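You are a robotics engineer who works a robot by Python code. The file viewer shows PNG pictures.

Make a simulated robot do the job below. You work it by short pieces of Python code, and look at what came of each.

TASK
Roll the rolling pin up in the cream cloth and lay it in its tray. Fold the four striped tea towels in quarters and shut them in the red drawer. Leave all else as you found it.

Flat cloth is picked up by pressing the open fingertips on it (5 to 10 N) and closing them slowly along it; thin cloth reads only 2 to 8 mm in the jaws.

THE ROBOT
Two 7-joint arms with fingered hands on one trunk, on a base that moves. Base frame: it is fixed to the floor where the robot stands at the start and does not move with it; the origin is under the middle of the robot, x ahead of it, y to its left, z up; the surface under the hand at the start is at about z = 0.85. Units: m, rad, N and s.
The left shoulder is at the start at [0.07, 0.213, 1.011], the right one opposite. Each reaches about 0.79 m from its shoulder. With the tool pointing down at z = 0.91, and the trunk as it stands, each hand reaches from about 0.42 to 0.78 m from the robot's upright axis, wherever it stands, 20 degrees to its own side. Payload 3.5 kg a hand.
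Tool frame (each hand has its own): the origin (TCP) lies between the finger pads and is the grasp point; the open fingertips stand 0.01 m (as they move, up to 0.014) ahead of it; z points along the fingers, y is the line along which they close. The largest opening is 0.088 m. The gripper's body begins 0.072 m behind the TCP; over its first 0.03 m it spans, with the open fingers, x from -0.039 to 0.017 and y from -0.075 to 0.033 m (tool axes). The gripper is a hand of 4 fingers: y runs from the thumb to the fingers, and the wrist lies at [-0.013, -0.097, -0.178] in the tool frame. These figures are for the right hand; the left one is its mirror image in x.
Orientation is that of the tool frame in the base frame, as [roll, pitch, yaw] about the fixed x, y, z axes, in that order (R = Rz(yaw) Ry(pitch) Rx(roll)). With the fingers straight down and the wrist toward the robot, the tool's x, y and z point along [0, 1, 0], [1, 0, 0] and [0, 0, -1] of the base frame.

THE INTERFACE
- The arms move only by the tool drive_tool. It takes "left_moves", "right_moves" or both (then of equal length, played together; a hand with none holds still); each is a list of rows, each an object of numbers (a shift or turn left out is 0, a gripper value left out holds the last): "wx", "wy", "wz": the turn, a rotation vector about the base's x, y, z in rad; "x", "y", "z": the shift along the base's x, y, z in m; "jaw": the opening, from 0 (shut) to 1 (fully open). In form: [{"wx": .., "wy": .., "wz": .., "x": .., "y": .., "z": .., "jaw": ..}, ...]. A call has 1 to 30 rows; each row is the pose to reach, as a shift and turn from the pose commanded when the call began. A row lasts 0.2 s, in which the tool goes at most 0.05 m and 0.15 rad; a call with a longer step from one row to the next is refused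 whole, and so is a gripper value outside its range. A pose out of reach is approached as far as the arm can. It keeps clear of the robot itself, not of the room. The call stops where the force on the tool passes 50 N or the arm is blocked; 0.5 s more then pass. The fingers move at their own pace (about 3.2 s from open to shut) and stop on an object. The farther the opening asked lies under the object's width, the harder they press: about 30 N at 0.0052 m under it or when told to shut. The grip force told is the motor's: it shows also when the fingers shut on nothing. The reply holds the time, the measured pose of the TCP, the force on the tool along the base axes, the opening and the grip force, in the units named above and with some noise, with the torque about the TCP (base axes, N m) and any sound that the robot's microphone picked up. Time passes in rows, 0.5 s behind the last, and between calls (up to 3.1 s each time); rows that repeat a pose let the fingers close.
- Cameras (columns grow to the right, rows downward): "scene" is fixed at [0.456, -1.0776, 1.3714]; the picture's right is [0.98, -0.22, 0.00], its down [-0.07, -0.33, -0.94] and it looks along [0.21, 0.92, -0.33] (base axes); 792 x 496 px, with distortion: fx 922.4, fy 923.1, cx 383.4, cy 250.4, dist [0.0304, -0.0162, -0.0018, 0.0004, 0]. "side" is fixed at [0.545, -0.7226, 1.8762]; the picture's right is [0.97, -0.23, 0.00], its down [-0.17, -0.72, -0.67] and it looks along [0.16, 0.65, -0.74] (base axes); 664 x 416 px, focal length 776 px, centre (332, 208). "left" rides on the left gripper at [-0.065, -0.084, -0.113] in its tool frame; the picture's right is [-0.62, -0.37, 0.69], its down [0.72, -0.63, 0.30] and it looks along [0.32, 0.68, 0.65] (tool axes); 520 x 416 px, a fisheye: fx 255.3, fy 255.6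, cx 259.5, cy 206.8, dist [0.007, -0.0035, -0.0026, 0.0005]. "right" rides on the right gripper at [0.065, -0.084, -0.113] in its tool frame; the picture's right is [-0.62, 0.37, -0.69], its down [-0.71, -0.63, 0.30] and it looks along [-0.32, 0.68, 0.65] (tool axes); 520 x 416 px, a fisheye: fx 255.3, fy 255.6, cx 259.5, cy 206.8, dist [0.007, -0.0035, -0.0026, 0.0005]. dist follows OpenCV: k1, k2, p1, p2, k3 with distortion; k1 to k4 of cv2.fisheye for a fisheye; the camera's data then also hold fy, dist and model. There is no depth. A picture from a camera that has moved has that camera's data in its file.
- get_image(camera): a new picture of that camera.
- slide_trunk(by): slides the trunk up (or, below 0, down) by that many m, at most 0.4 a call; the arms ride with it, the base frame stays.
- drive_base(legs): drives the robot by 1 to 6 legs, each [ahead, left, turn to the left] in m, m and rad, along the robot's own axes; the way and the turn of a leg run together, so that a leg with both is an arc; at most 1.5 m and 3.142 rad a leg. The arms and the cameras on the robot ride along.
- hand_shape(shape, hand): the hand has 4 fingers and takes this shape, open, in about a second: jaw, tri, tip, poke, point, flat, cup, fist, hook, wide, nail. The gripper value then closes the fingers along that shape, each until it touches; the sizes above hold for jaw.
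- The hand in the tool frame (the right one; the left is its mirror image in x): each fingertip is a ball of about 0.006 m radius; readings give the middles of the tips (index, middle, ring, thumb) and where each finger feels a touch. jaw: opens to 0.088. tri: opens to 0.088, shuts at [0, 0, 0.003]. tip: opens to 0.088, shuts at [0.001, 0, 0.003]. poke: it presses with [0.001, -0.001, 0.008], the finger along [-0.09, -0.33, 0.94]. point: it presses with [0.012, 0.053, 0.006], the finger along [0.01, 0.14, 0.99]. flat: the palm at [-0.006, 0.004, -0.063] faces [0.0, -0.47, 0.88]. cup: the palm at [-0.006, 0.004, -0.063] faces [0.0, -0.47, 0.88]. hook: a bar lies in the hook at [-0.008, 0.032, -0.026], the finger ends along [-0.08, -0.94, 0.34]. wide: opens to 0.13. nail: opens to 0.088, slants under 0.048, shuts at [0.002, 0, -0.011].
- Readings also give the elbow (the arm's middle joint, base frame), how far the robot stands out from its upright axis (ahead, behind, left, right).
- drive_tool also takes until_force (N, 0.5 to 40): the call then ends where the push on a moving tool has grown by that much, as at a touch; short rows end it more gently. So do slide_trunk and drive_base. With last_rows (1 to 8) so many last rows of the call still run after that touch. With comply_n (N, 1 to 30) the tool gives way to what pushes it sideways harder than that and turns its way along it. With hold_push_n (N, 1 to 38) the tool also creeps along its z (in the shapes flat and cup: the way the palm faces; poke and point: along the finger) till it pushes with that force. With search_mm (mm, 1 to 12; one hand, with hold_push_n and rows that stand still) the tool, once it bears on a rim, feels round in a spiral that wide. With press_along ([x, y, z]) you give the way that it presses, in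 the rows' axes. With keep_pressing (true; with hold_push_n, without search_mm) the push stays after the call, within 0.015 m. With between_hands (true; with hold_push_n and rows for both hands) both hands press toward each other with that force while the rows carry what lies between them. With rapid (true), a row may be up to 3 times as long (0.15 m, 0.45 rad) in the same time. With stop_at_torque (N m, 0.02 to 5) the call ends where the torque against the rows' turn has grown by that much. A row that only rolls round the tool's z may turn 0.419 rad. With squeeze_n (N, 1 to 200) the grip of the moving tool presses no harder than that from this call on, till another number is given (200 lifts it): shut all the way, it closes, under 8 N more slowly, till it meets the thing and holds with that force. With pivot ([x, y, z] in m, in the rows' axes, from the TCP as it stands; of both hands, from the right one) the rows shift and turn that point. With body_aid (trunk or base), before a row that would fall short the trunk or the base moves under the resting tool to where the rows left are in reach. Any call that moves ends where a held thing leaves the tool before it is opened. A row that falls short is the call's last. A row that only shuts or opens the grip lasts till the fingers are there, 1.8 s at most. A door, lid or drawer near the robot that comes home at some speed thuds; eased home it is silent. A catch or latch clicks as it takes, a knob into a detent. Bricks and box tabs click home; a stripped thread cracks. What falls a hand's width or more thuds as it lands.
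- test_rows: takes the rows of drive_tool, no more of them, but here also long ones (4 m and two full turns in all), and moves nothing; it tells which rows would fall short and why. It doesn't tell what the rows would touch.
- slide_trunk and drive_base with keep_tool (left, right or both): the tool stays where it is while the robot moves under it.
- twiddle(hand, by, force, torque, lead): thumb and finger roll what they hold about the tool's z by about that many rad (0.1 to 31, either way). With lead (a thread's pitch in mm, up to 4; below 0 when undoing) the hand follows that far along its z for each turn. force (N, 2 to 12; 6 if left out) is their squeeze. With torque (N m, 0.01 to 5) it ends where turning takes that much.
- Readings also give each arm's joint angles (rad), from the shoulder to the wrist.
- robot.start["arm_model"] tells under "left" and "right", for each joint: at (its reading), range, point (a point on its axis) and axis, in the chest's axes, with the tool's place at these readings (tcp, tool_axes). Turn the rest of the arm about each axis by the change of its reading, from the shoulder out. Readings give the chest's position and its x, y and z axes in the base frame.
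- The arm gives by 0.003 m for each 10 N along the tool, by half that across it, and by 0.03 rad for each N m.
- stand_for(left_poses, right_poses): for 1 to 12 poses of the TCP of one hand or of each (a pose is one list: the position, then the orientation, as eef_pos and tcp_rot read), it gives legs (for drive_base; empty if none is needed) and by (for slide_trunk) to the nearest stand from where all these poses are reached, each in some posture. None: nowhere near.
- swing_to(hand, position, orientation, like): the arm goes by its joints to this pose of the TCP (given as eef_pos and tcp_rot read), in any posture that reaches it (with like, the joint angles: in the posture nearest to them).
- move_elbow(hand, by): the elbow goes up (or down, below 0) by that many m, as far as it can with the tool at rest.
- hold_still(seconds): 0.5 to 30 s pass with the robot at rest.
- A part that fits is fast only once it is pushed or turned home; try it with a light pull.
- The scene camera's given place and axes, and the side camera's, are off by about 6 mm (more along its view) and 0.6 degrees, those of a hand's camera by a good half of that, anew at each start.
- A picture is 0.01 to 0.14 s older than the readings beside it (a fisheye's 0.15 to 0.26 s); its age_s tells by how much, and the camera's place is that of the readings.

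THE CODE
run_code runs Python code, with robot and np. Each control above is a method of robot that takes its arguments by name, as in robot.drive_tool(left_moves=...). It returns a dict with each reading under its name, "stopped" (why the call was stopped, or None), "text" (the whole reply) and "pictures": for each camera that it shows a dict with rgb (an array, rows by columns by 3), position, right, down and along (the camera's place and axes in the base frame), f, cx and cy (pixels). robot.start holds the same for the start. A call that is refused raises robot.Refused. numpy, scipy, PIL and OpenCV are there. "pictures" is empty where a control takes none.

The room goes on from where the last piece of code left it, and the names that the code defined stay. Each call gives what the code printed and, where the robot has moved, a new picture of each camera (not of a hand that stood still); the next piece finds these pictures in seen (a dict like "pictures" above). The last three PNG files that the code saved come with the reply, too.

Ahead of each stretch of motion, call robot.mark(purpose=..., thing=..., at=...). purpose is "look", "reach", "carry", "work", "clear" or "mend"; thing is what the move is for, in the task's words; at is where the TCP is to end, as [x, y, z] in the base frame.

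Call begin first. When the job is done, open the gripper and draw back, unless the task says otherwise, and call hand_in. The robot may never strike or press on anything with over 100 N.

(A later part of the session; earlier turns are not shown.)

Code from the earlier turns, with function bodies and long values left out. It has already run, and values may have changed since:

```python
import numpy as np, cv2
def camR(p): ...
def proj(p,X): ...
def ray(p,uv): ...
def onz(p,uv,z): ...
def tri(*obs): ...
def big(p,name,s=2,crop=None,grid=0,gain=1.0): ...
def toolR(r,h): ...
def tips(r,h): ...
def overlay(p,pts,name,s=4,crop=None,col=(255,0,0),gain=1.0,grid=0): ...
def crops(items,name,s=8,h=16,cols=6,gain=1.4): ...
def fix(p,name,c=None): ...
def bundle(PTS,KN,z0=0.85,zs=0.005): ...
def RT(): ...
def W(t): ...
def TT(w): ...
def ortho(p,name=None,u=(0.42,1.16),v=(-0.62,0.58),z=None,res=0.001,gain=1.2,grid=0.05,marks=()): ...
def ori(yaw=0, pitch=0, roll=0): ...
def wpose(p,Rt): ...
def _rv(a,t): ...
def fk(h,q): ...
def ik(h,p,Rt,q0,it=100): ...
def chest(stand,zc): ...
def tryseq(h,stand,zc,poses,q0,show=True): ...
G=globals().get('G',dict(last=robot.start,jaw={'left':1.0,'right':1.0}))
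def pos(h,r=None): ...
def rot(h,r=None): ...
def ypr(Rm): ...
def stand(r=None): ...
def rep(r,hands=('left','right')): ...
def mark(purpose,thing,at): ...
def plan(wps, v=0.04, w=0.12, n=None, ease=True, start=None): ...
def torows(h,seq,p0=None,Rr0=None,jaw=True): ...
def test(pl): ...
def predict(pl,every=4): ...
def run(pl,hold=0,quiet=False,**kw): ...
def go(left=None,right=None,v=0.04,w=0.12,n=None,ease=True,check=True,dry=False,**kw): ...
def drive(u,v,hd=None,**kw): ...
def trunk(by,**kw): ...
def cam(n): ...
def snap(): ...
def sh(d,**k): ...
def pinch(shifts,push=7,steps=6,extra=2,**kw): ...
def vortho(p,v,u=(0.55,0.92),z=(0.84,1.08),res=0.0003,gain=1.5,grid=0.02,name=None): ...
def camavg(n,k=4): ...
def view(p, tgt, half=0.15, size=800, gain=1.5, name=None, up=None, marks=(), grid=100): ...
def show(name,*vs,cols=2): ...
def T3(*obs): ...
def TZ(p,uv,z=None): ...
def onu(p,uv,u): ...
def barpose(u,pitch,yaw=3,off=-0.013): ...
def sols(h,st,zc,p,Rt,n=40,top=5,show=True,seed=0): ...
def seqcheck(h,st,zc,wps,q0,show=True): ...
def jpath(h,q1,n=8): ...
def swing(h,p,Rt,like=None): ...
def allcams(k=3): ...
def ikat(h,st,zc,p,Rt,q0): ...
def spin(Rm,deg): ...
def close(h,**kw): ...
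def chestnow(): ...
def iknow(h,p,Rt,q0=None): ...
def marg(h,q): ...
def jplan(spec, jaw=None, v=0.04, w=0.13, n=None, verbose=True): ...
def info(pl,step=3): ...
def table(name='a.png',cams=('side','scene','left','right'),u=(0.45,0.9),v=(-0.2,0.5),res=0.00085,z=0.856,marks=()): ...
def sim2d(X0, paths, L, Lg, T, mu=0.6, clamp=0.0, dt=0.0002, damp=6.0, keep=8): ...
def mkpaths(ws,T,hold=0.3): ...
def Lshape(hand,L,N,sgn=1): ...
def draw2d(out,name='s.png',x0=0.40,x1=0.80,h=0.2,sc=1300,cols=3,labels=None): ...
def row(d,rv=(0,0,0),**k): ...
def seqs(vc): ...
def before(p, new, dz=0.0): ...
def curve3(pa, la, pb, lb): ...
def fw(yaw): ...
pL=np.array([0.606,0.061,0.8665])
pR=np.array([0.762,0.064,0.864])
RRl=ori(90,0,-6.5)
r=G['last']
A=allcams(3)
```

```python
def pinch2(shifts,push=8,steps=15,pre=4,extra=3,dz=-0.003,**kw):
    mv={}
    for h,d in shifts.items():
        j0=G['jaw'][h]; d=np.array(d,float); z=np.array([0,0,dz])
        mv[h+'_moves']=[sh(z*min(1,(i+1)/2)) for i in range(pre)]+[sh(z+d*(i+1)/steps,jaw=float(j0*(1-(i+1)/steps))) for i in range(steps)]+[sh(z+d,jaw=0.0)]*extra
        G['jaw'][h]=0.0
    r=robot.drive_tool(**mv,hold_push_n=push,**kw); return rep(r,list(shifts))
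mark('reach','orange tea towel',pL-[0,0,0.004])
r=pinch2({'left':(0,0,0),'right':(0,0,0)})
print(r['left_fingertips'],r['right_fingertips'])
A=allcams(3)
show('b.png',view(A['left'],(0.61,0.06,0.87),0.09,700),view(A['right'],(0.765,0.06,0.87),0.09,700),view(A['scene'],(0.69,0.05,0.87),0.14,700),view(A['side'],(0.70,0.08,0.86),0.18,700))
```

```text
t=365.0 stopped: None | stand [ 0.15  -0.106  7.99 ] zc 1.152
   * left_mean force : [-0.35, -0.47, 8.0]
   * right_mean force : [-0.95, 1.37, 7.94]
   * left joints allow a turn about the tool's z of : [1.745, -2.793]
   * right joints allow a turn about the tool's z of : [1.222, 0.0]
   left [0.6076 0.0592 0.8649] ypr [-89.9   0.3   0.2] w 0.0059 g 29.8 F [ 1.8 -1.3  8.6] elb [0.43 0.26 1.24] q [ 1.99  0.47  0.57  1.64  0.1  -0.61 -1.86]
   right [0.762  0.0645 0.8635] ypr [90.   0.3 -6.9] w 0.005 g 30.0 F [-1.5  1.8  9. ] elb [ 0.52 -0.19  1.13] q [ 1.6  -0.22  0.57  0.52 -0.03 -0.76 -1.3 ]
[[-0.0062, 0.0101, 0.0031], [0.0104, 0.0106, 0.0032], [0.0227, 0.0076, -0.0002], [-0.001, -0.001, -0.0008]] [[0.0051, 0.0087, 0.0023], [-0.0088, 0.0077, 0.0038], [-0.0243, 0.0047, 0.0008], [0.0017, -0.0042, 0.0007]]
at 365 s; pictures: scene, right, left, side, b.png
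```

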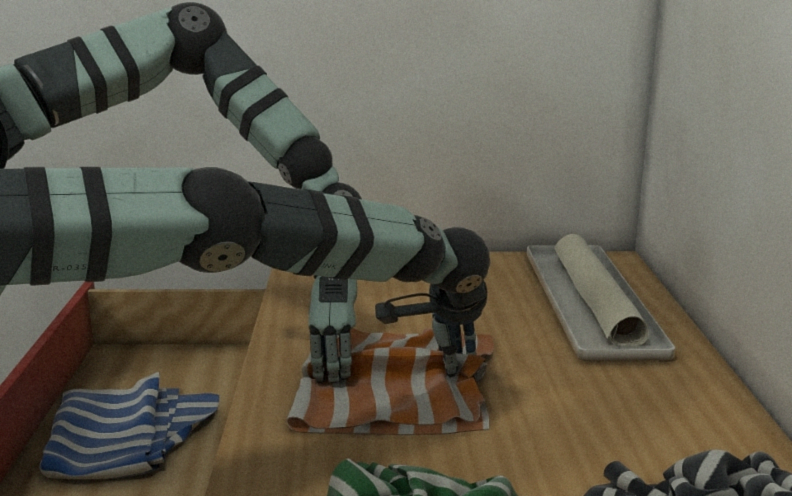

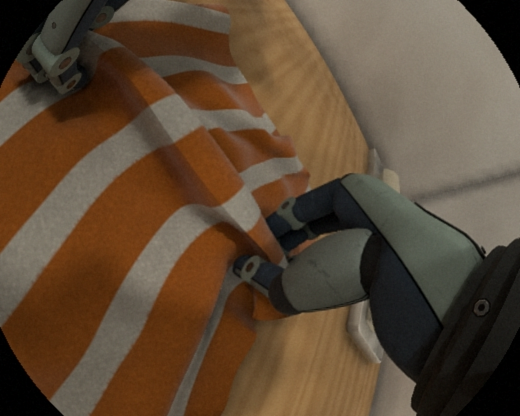

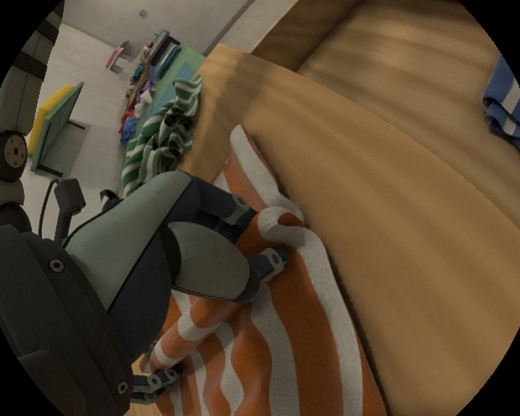

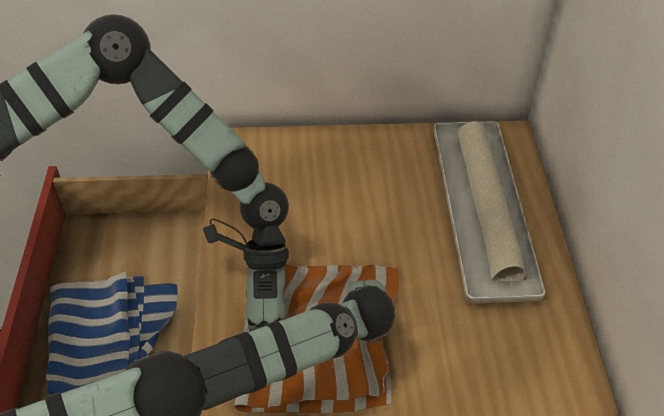

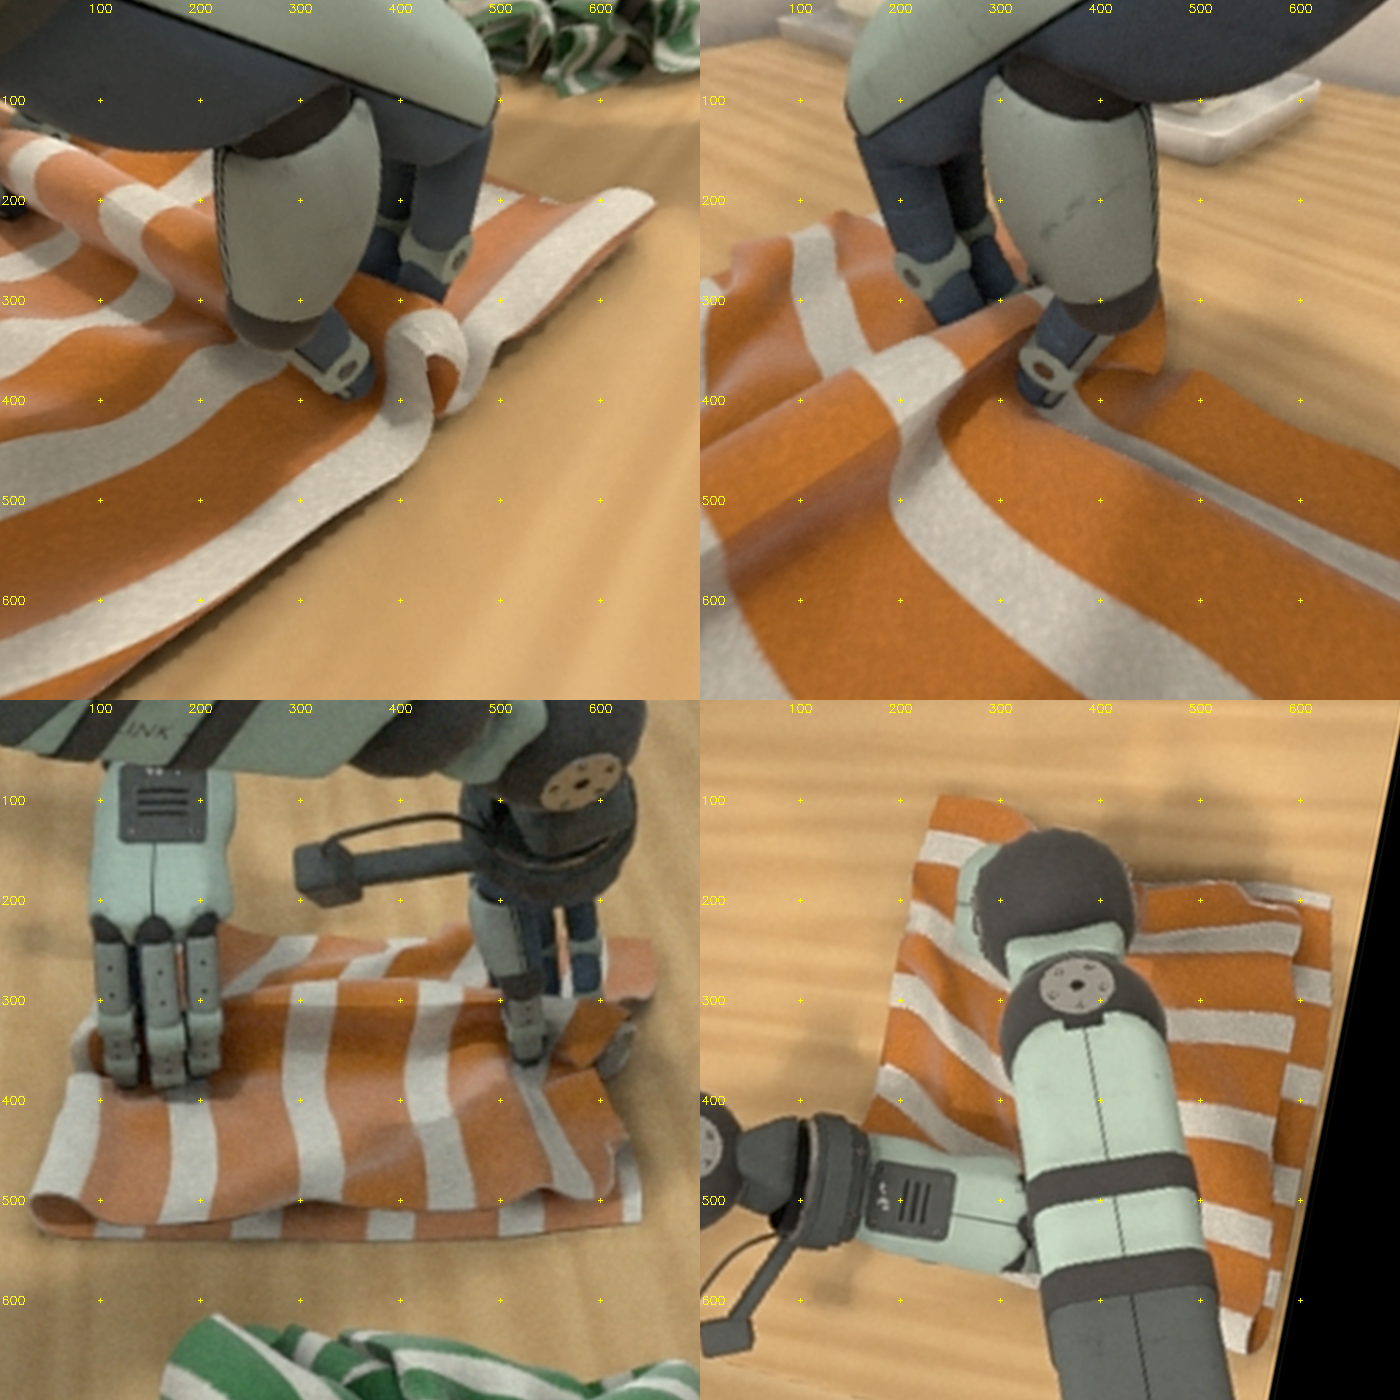

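```python
mark('carry','orange tea towel',(0.485,0.05,1.05))
D=0.159
go(left=[((0.606,0.061,0.90),None),((0.60,0.061,1.0),None),((0.55,0.058,1.045),None),((0.485,0.055,1.05),ori(-90,0,0))],
   right=[((0.763,0.062,0.90),None),((0.60+D,0.061,1.0),ori(90,0,-4)),((0.55+D,0.058,1.045),ori(90,0,-1)),((0.485+D,0.055,1.05),ori(90,0,0))],v=[0.015,0.025,0.025,0.025])
A=allcams(3)
c=(0.565,0.055,0.98)
show('b.png',view(A['left'],(0.5,0.055,0.98),0.12,700),view(A['right'],(0.6,0.055,0.98),0.12,700),view(A['scene'],c,0.16,700),view(A['side'],c,0.18,700))
```

```text
t=368.7 stopped: None | stand [ 0.15  -0.106  7.99 ] zc 1.153
   * left joints allow a turn about the tool's z of : [1.745, -0.873]
   * right joints allow a turn about the tool's z of : [1.222, -0.873]
   left [0.4835 0.0569 1.0455] ypr [-90.2  -0.2  -0.6] w 0.0059 g 29.8 F [ 0.7 -0.3  0. ] elb [0.28 0.32 1.34] q [ 2.68  0.75  0.6   2.2   0.31 -0.73 -1.61]
   right [0.6429 0.0539 1.0448] ypr [89.8 -0.3  0.3] w 0.001 g 30.5 F [-1.9  0.9 -0.9] elb [ 0.48 -0.27  1.33] q [ 2.26  0.02  0.79  1.39  0.08 -0.66 -1.05]
at 370 s; pictures: scene, right, left, side, b.png
```

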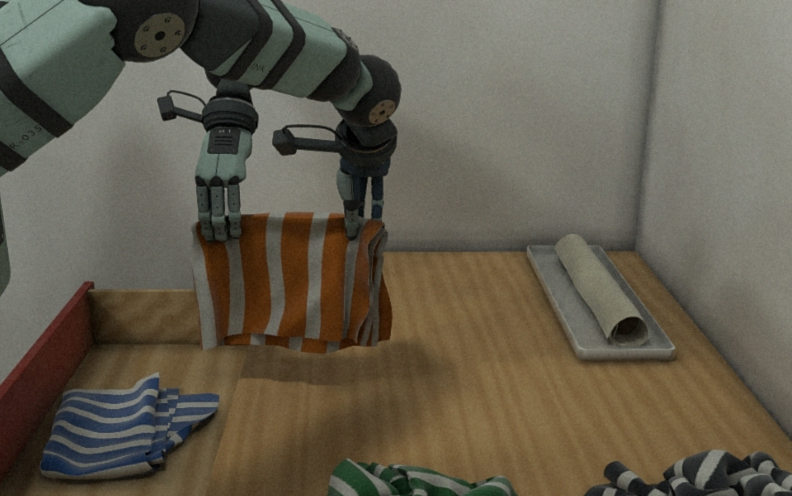

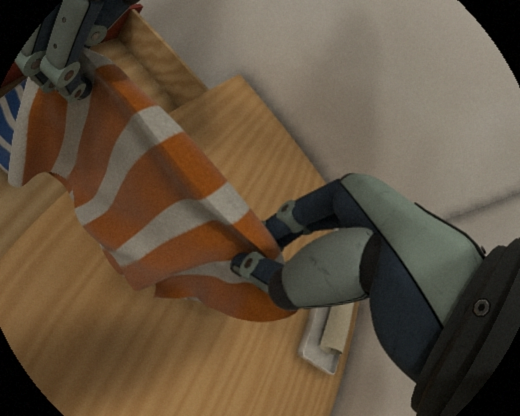

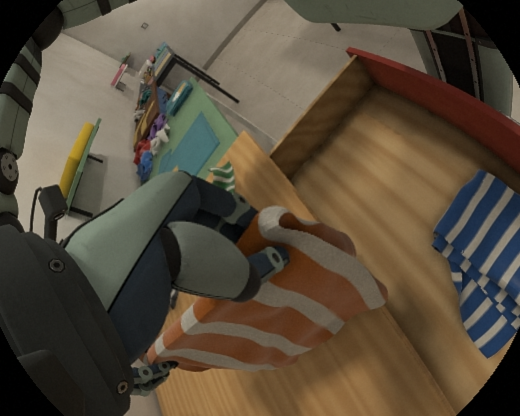

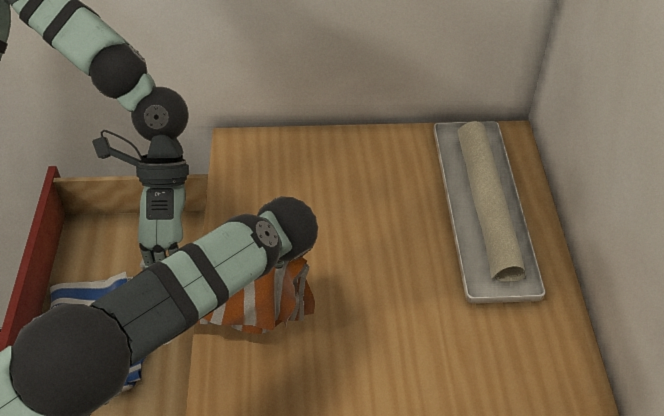

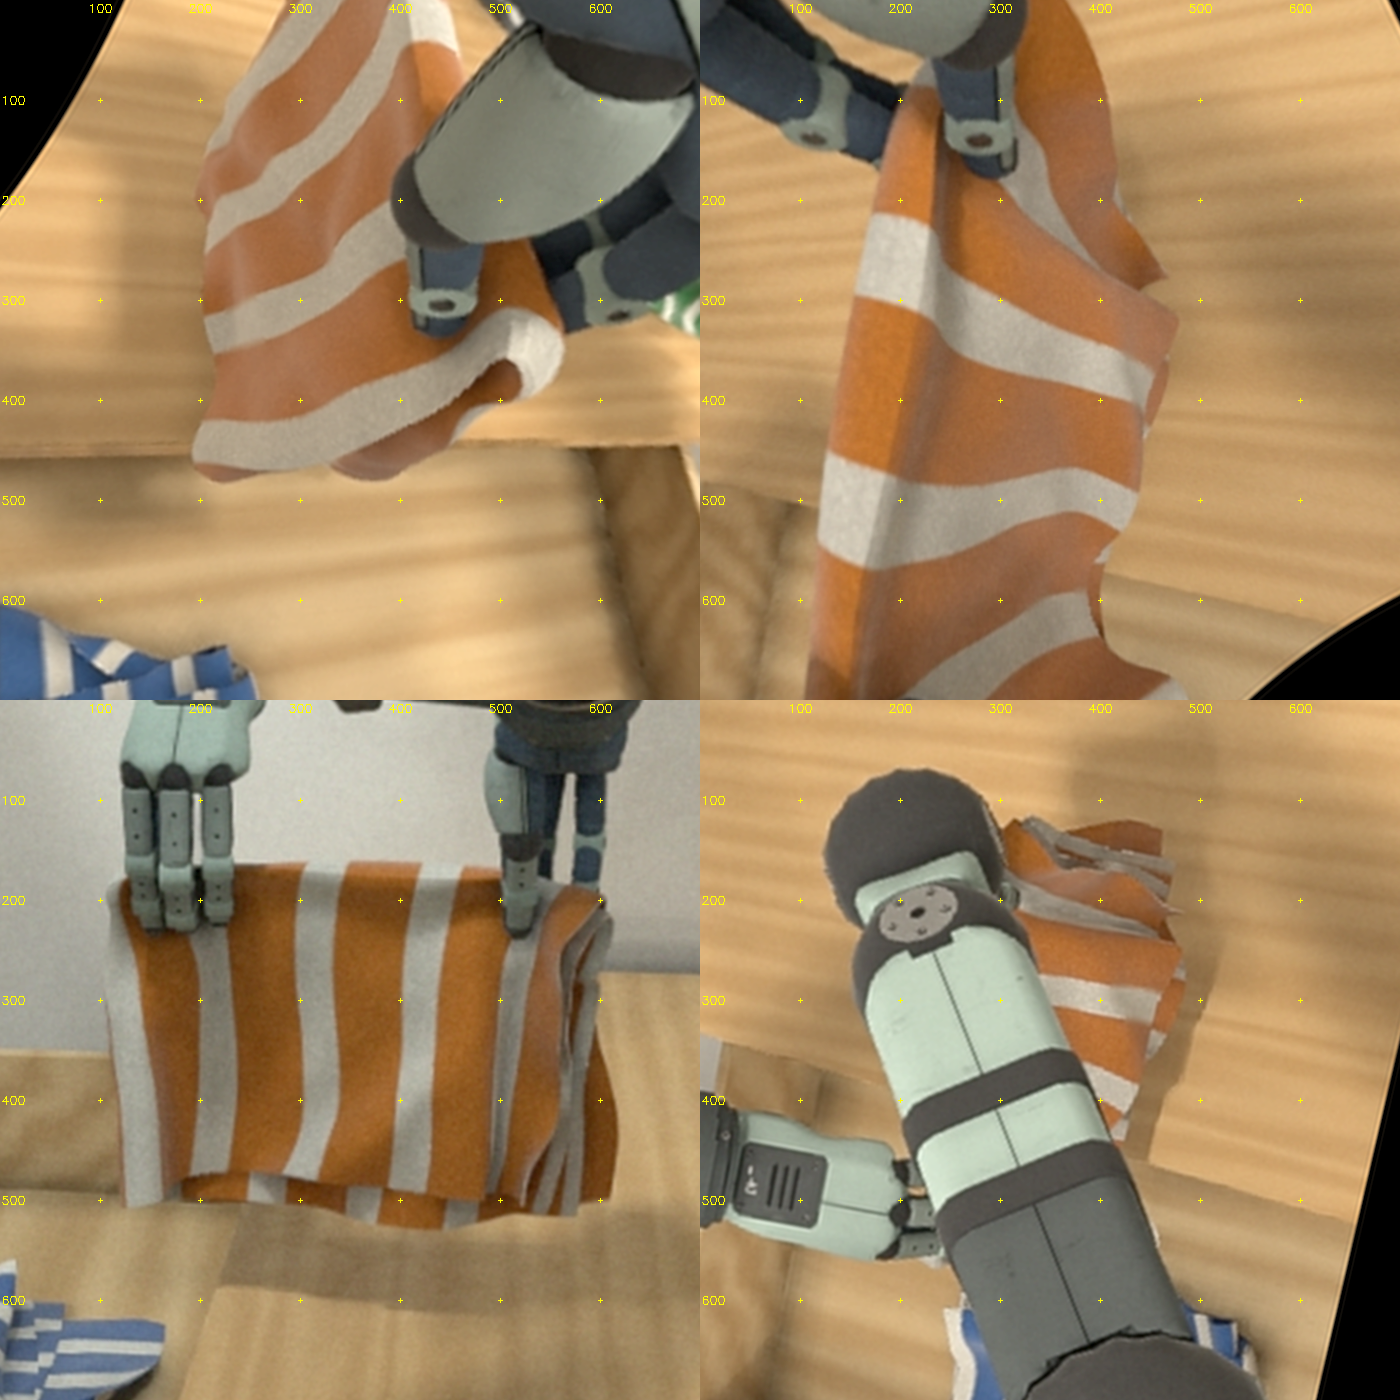

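```python
mark('carry','orange tea towel',(0.275,0.0,1.045))
drive(-0.06,-0.16,8)
pL=pos('left'); pR=pos('right'); print(pR-pL)
A=allcams(2)
table(u=(0.15,0.56),v=(-0.35,0.3),res=0.001,z=0.7296)
```

```text
t=372.6 stopped: None | stand [-0.064 -0.167  8.162] zc 1.152
   left [0.2739 0.0033 1.0449] ypr [-90.2  -0.2  -0.5] w 0.0059 g 29.5 F [ 1.2 -0.2  0.7] elb [0.07 0.26 1.34] q [ 2.68  0.75  0.6   2.2   0.31 -0.73 -1.61]
   right [0.4331 0.0004 1.0445] ypr [89.8 -0.3  0.3] w 0.001 g 29.6 F [-1.8  1.  -0.9] elb [ 0.27 -0.32  1.33] q [ 2.26  0.02  0.79  1.38  0.08 -0.66 -1.05]
[ 0.15912555 -0.00286182 -0.0004    ]
at 375 s; pictures: scene, right, left, side, a.png
```

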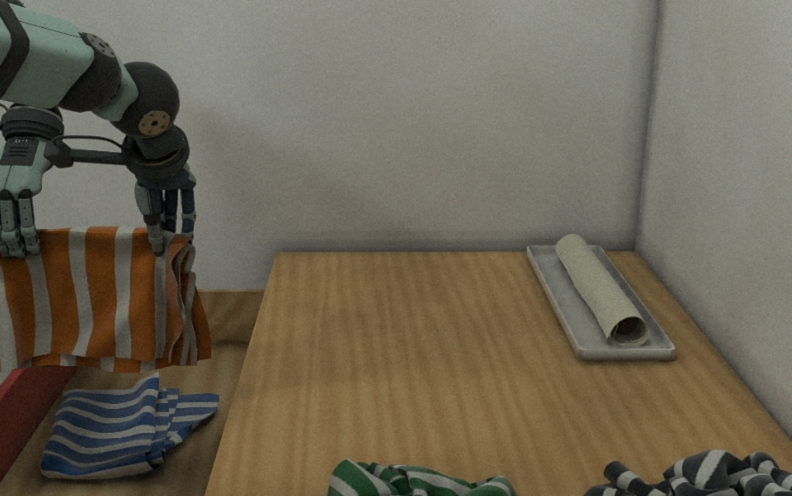

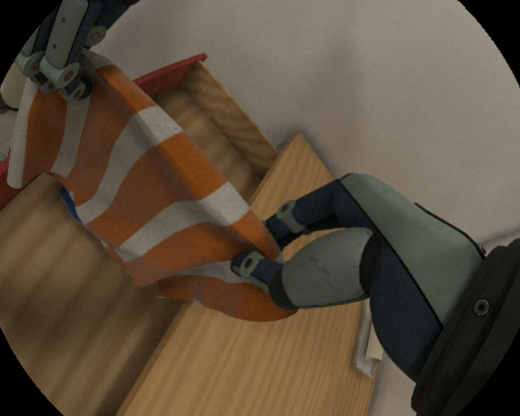

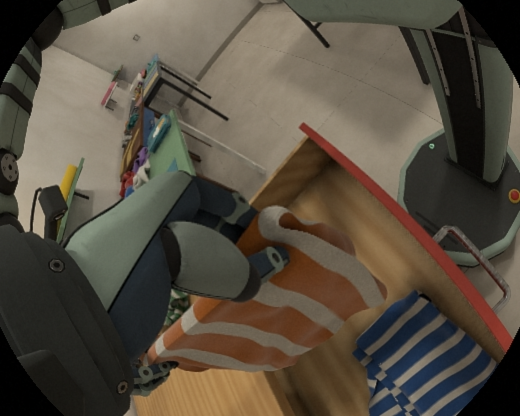

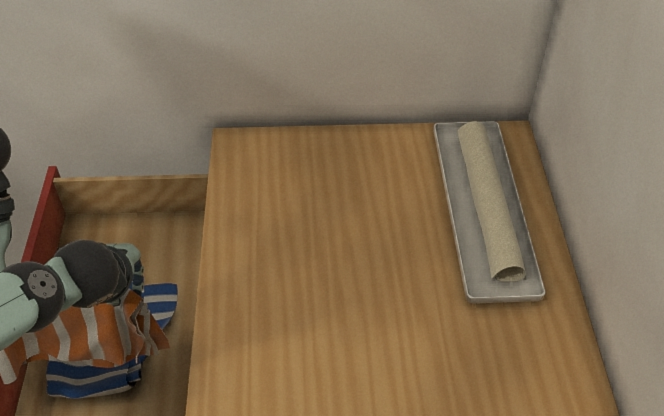

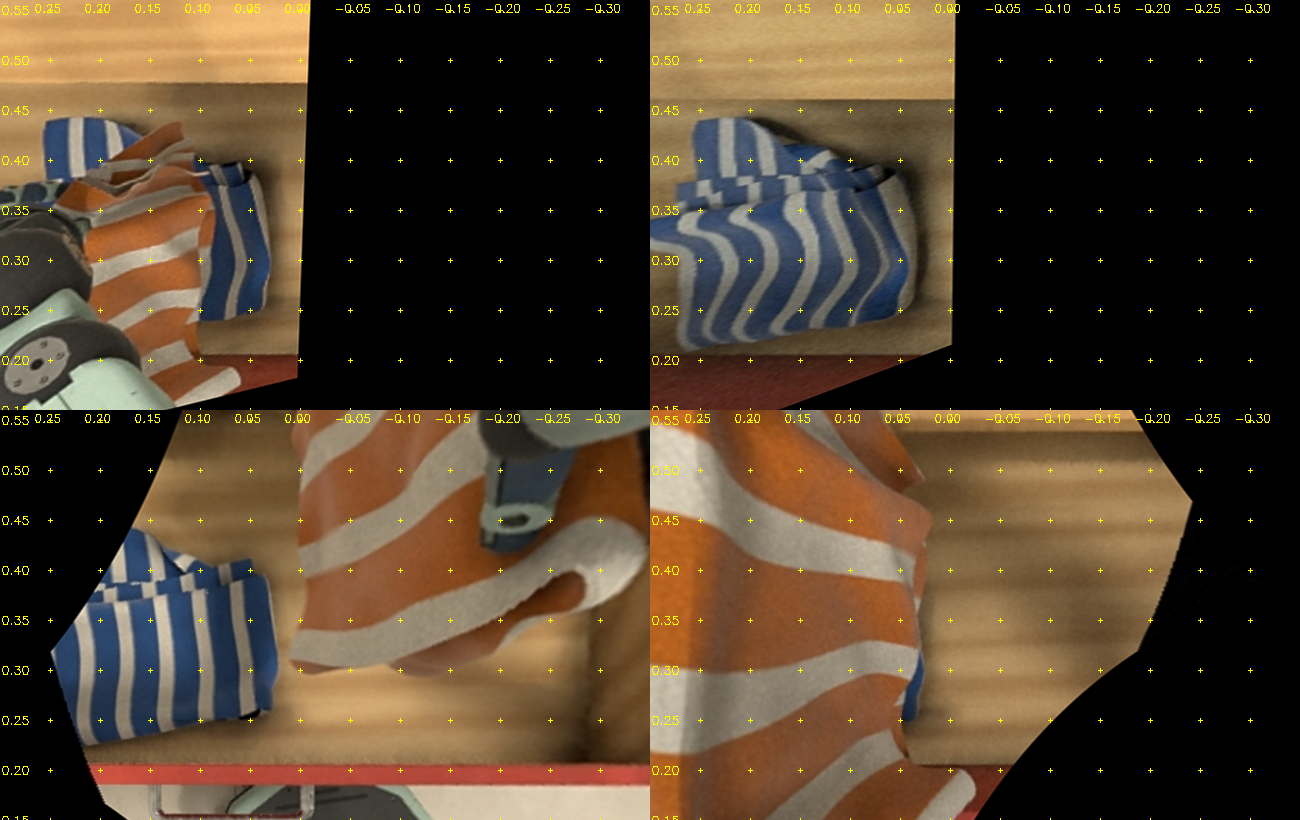

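```python
c=(0.35,0.0,0.93)
V1=view(A['left'],(0.3,0.0,0.92),0.13,700);V2=view(A['right'],(0.35,0,0.92),0.15,700);V3=view(A['scene'],(0.36,0,0.96),0.15,700);V4=view(A['side'],(0.36,0,0.95),0.15,700)
show('b.png',V1,V2,V3,V4)
```

```text
at 375 s; pictures: b.png
```

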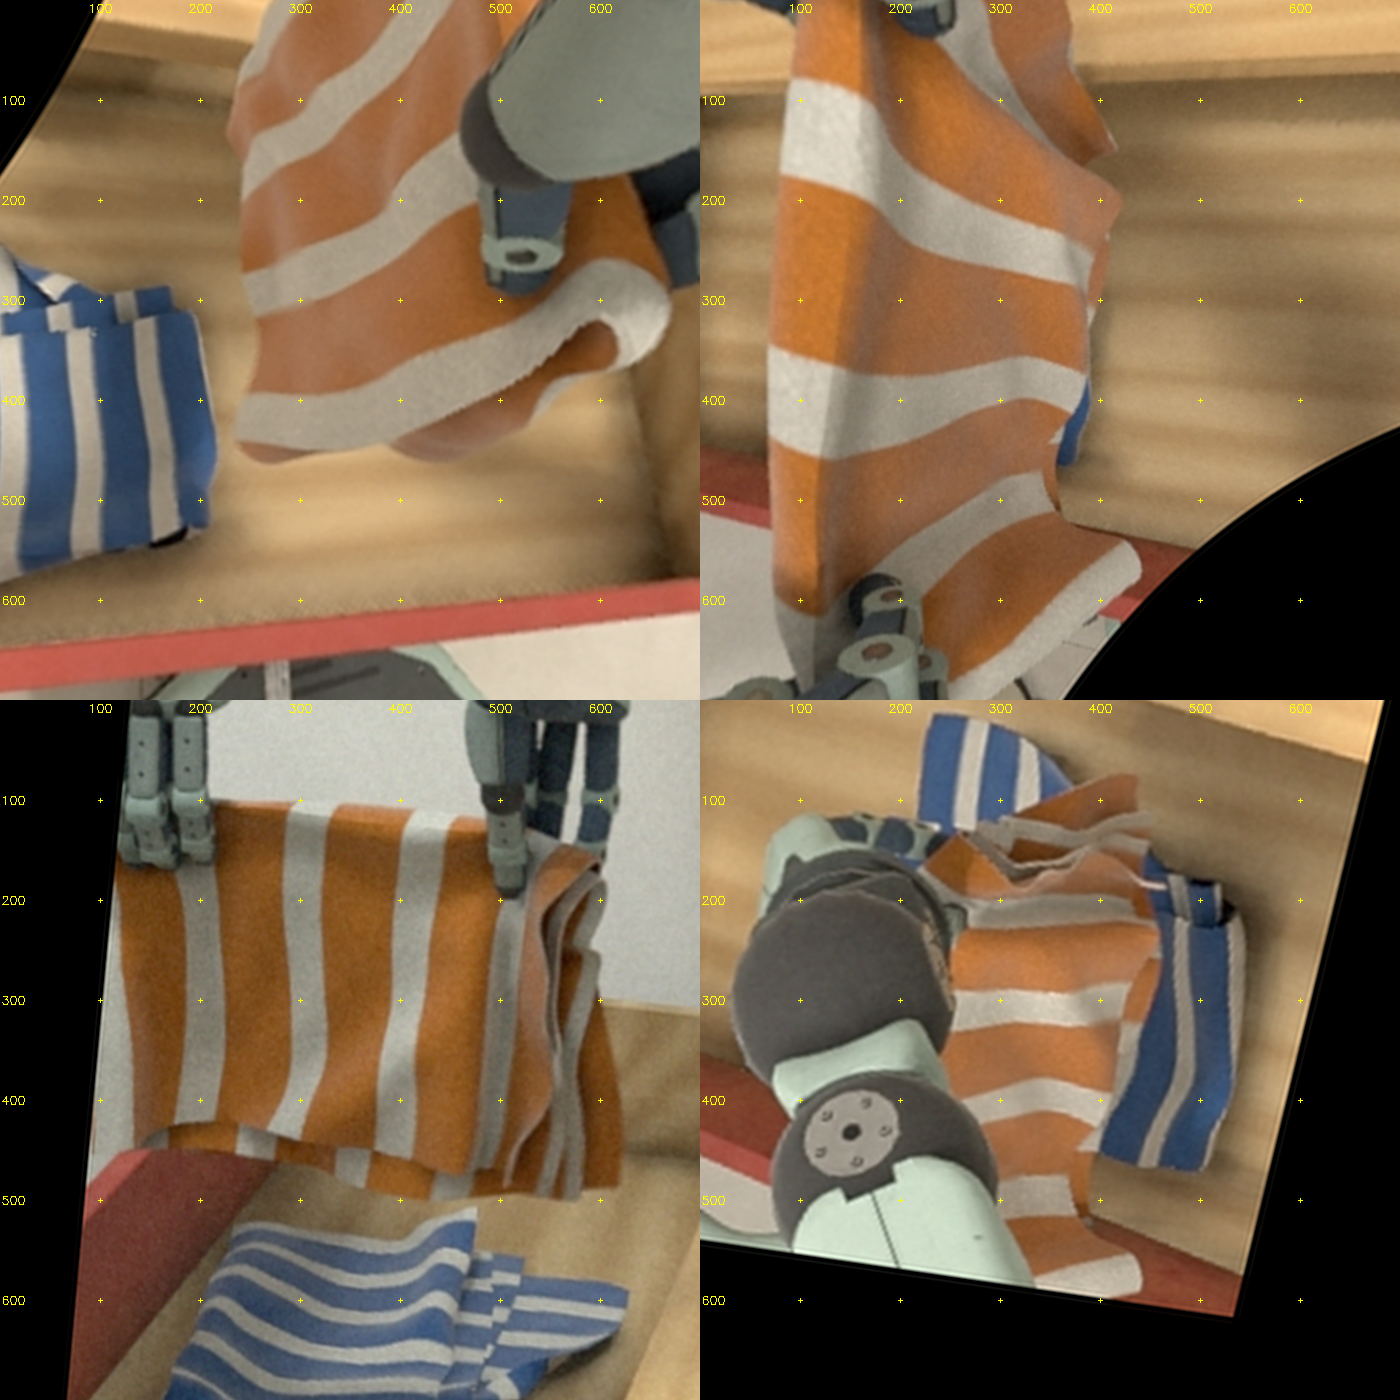

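```python
print('near -v corner',T3((V2,(425,540)),(V4,(430,552))))
print('near -v corner b',T3((V2,(438,580)),(V4,(440,590))))
print('far -v wave',T3((V2,(422,200)),(V4,(460,228)),(V3,(465,472))))
print('far -v corner',T3((V2,(415,148)),(V4,(467,187)),(V3,(508,485))))
print('far +v corner',T3((V4,(437,75)),(V3,(620,487))))
print('far inner corner',T3((V4,(455,115)),(V3,(577,500))))
```

```text
near -v corner (array([ 0.2747, -0.0407,  0.9195]), [0.0001, 0.0001])
near -v corner b (array([ 0.258 , -0.0474,  0.9161]), [0.0002, 0.0002])
far -v wave (array([ 0.4169, -0.0239,  0.9194]), [0.0027, 0.0014, 0.0018])
far -v corner (array([ 0.4358, -0.0198,  0.9153]), [0.0013, 0.0015, 0.0002])
far +v corner (array([0.4774, 0.0086, 0.9078]), [0.0008, 0.0008])
far inner corner (array([ 0.4616, -0.0019,  0.904 ]), [0.0003, 0.0003])
at 375 s; pictures: none, as the robot has not moved
```

```python
def both(u,v,z,t,D=0.159,jaw=None):
    return ((u,v,z),ori(-90,-t,0),jaw),((u+D,v,z),ori(90,t,0),jaw)
def go2(pts,**kw):
    L=[both(*p)[0] for p in pts]; R=[both(*p)[1] for p in pts]
    return go(left=L,right=R,**kw)
mark('carry','orange tea towel',(0.268,-0.035,0.885))
pl=go2([(0.27,-0.015,0.96,14),(0.268,-0.035,0.882,25)],v=0.025,dry=True)
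pl2=plan({'left':[both(*p)[0] for p in [(0.268,-0.035,0.882,25),(0.265,-0.11,0.855,22),(0.26,-0.19,0.815,10),(0.258,-0.236,0.768,0)]],'right':[both(*p)[1] for p in [(0.268,-0.035,0.882,25),(0.265,-0.11,0.855,22),(0.26,-0.19,0.815,10),(0.258,-0.236,0.768,0)]]})
print(test(pl2)); predict(pl2)
```

```text
8 rows ['every row is in reach']
  predict left max err 0.0000 elbow max v 0.254 end [0.21 0.13 1.32] q [ 2.28  0.18  0.66  2.19  0.4  -0.19 -1.45]
  predict right max err 0.0002 elbow max v -0.324 end [ 0.33 -0.4   1.19] q [ 1.77  0.31  0.68  1.55 -0.37 -0.26 -1.48]
['every row is in reach']
  predict left max err 0.0002 elbow max v 0.252 end [0.28 0.05 1.17] q [ 1.7  -0.09  0.75  1.82  0.09  0.11 -1.51]
  predict right max err 0.0002 elbow max v -0.325 end [ 0.32 -0.44  1.2 ] q [ 1.83  0.44  0.32  1.64 -0.23 -0.31 -1.69]
at 375 s; pictures: scene, side
```

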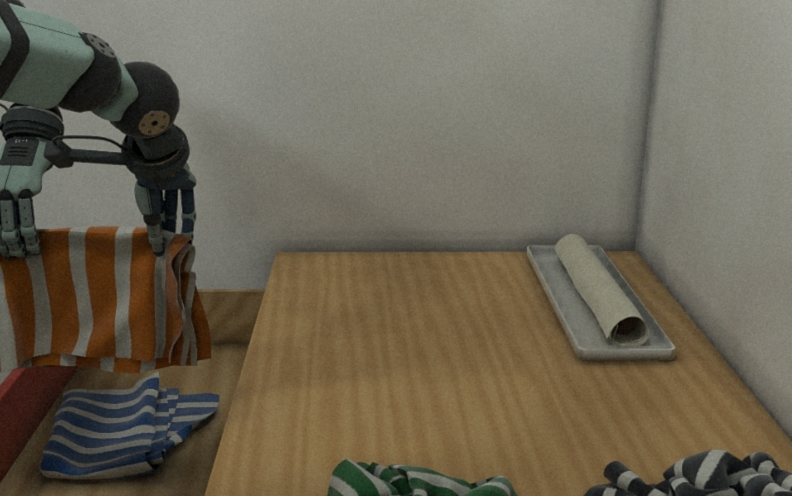

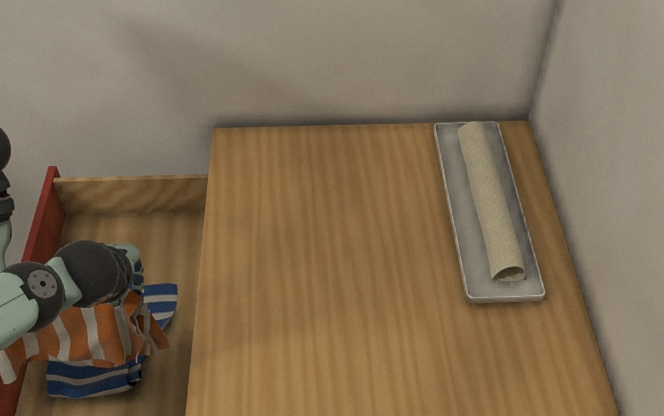

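```python
run(pl)
A=allcams(2)
V1=view(A['left'],(0.28,-0.03,0.78),0.13,700);V2=view(A['right'],(0.35,-0.03,0.78),0.15,700);V3=view(A['scene'],(0.35,-0.03,0.8),0.15,700);V4=view(A['side'],(0.35,-0.02,0.8),0.15,700)
show('b.png',V1,V2,V3,V4)
```

```text
t=377.6 stopped: None | stand [-0.064 -0.167  8.162] zc 1.153
   * left joints allow a turn about the tool's z of : [1.222, -1.047]
   * right joints allow a turn about the tool's z of : [1.92, -2.793]
   left [ 0.2682 -0.0352  0.8827] ypr [-90.3 -24.8   0. ] w 0.0059 g 30.0 F [ 0.7 -0.3  0.3] elb [0.21 0.13 1.33] q [ 2.28  0.19  0.66  2.21  0.39 -0.18 -1.46]
   right [ 0.4265 -0.0339  0.8824] ypr [89.7 24.9  0. ] w 0.0007 g 29.7 F [-1.9  0.7 -0.7] elb [ 0.33 -0.39  1.19] q [ 1.78  0.3   0.66  1.56 -0.39 -0.24 -1.46]
at 378 s; pictures: scene, right, left, side, b.png
```

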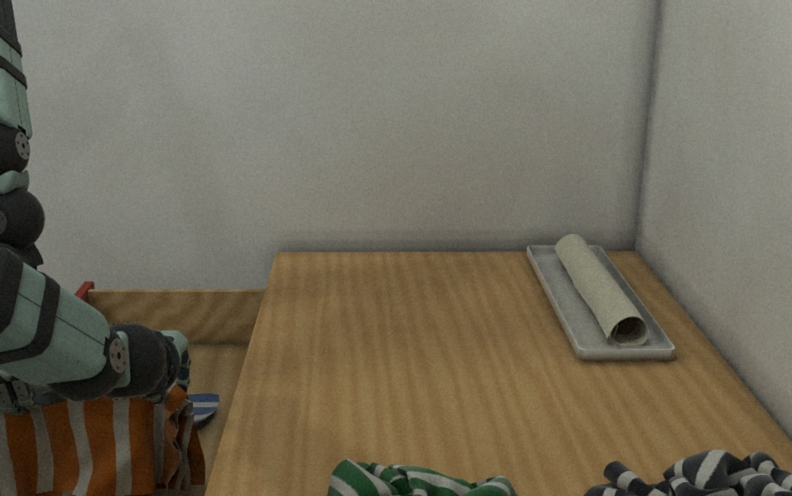

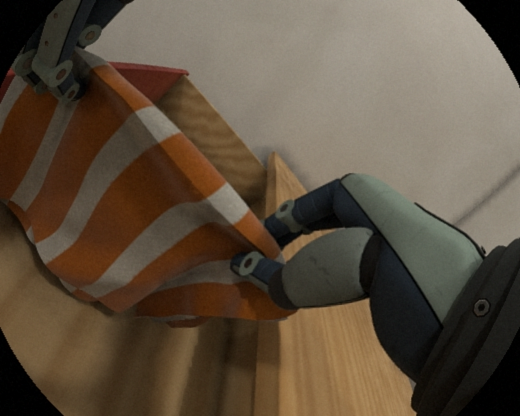

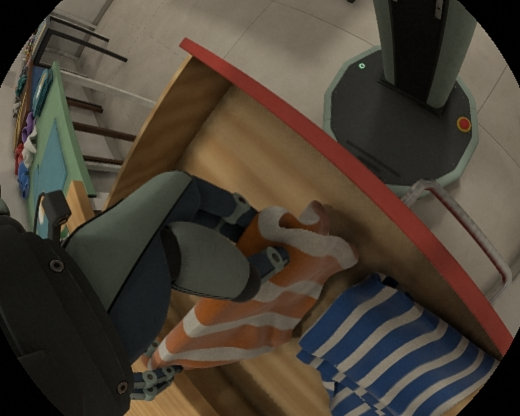

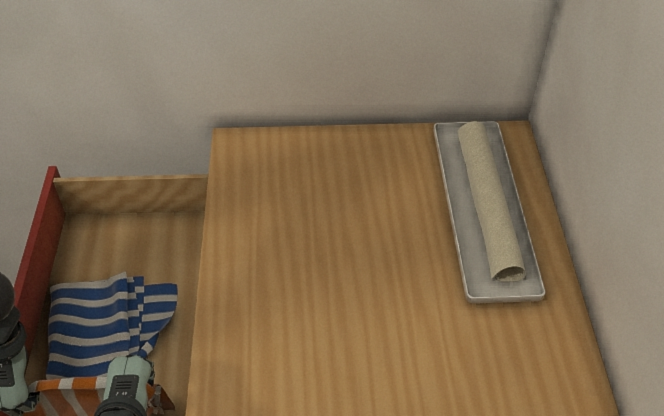

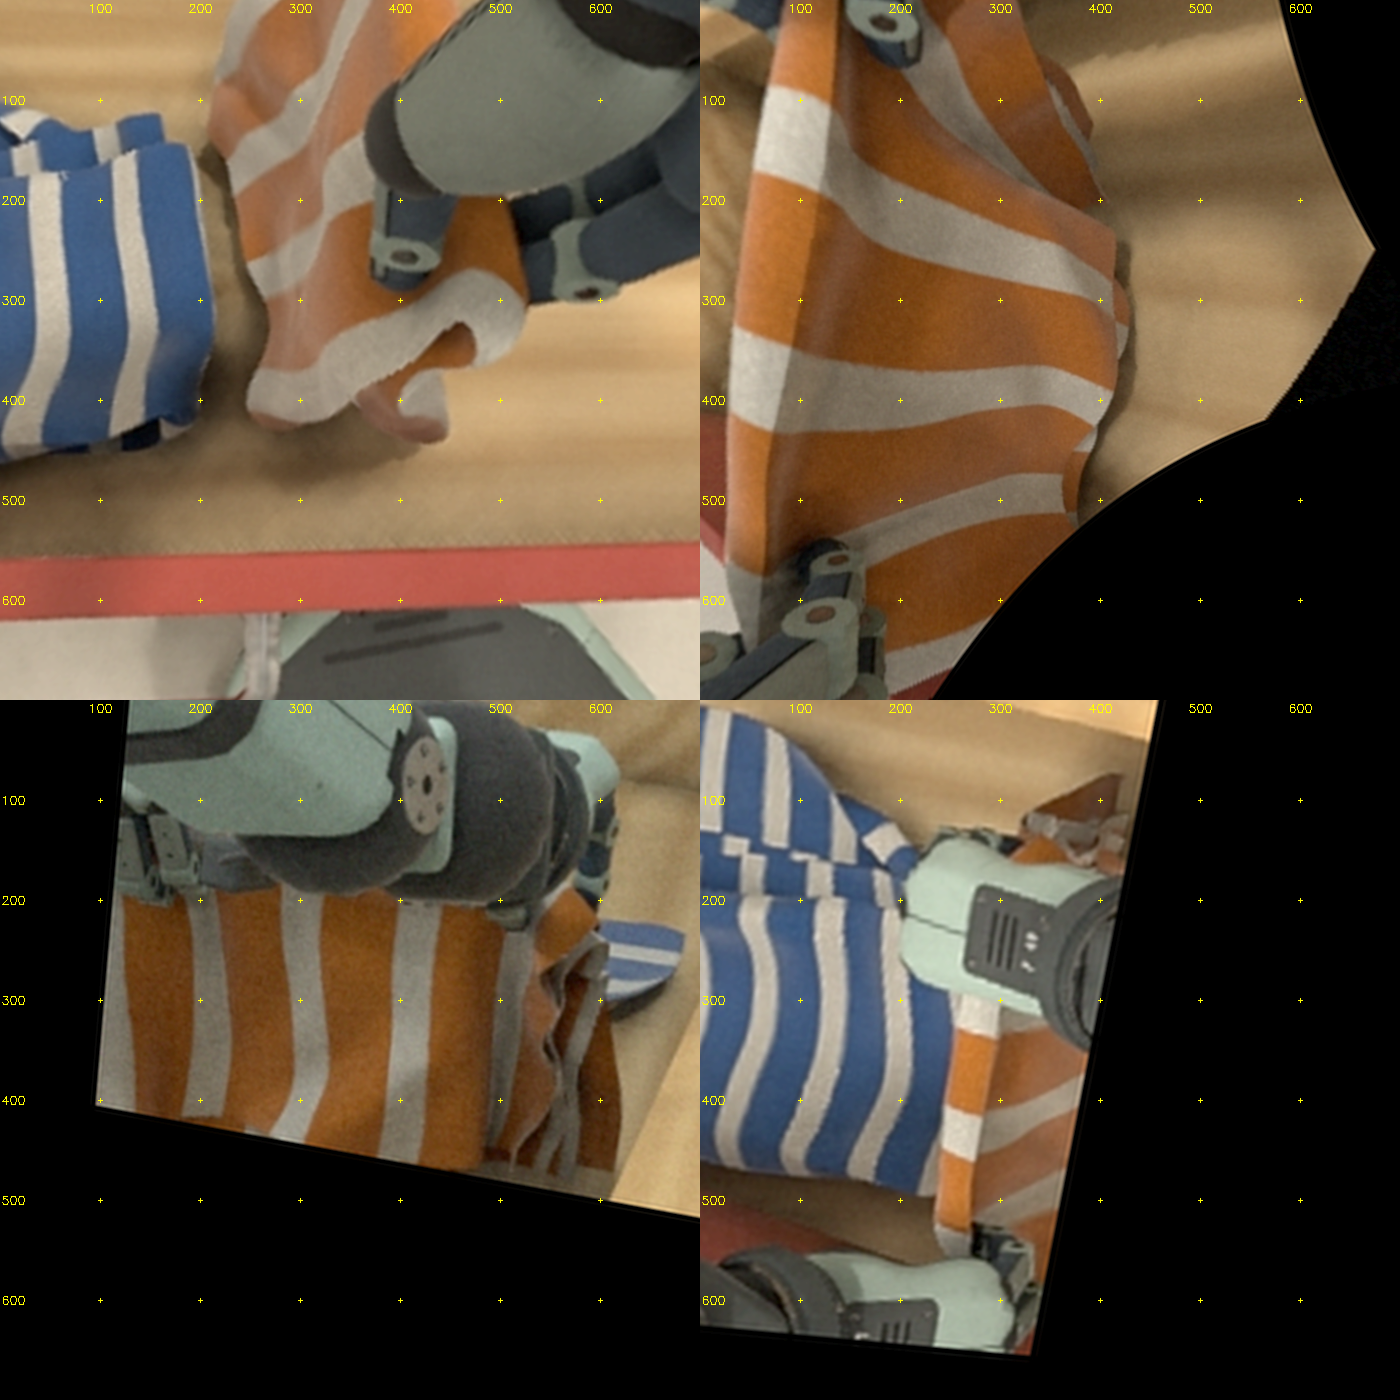

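```python
mark('work','orange tea towel',(0.263,-0.125,0.848))
go2([(0.268,-0.05,0.866,25),(0.266,-0.088,0.857,24),(0.263,-0.125,0.847,21)],v=0.014)
A=allcams(2)
V1=view(A['left'],(0.28,-0.11,0.77),0.13,700);V2=view(A['right'],(0.35,-0.11,0.77),0.15,700);V3=view(A['scene'],(0.35,-0.06,0.8),0.15,700);V4=view(A['side'],(0.35,-0.02,0.8),0.15,700)
show('b.png',V1,V2)
```

```text
t=380.6 stopped: None | stand [-0.064 -0.167  8.162] zc 1.152
   * left joints allow a turn about the tool's z of : [1.047, -0.873]
   * right joints allow a turn about the tool's z of : [1.92, -2.269]
   left [ 0.2623 -0.1256  0.8469] ypr [-90.  -21.5  -0.1] w 0.0059 g 29.9 F [ 1.2 -0.7  0.2] elb [0.24 0.06 1.29] q [ 2.12 -0.04  0.78  2.08  0.37 -0.09 -1.29]
   right [ 0.4216 -0.1261  0.8469] ypr [90.1 21.5  0.1] w 0.0007 g 29.7 F [-2.1  0.7 -0.5] elb [ 0.32 -0.45  1.19] q [ 1.8   0.47  0.52  1.66 -0.42 -0.32 -1.61]
at 381 s; pictures: scene, right, left, side, b.png
```

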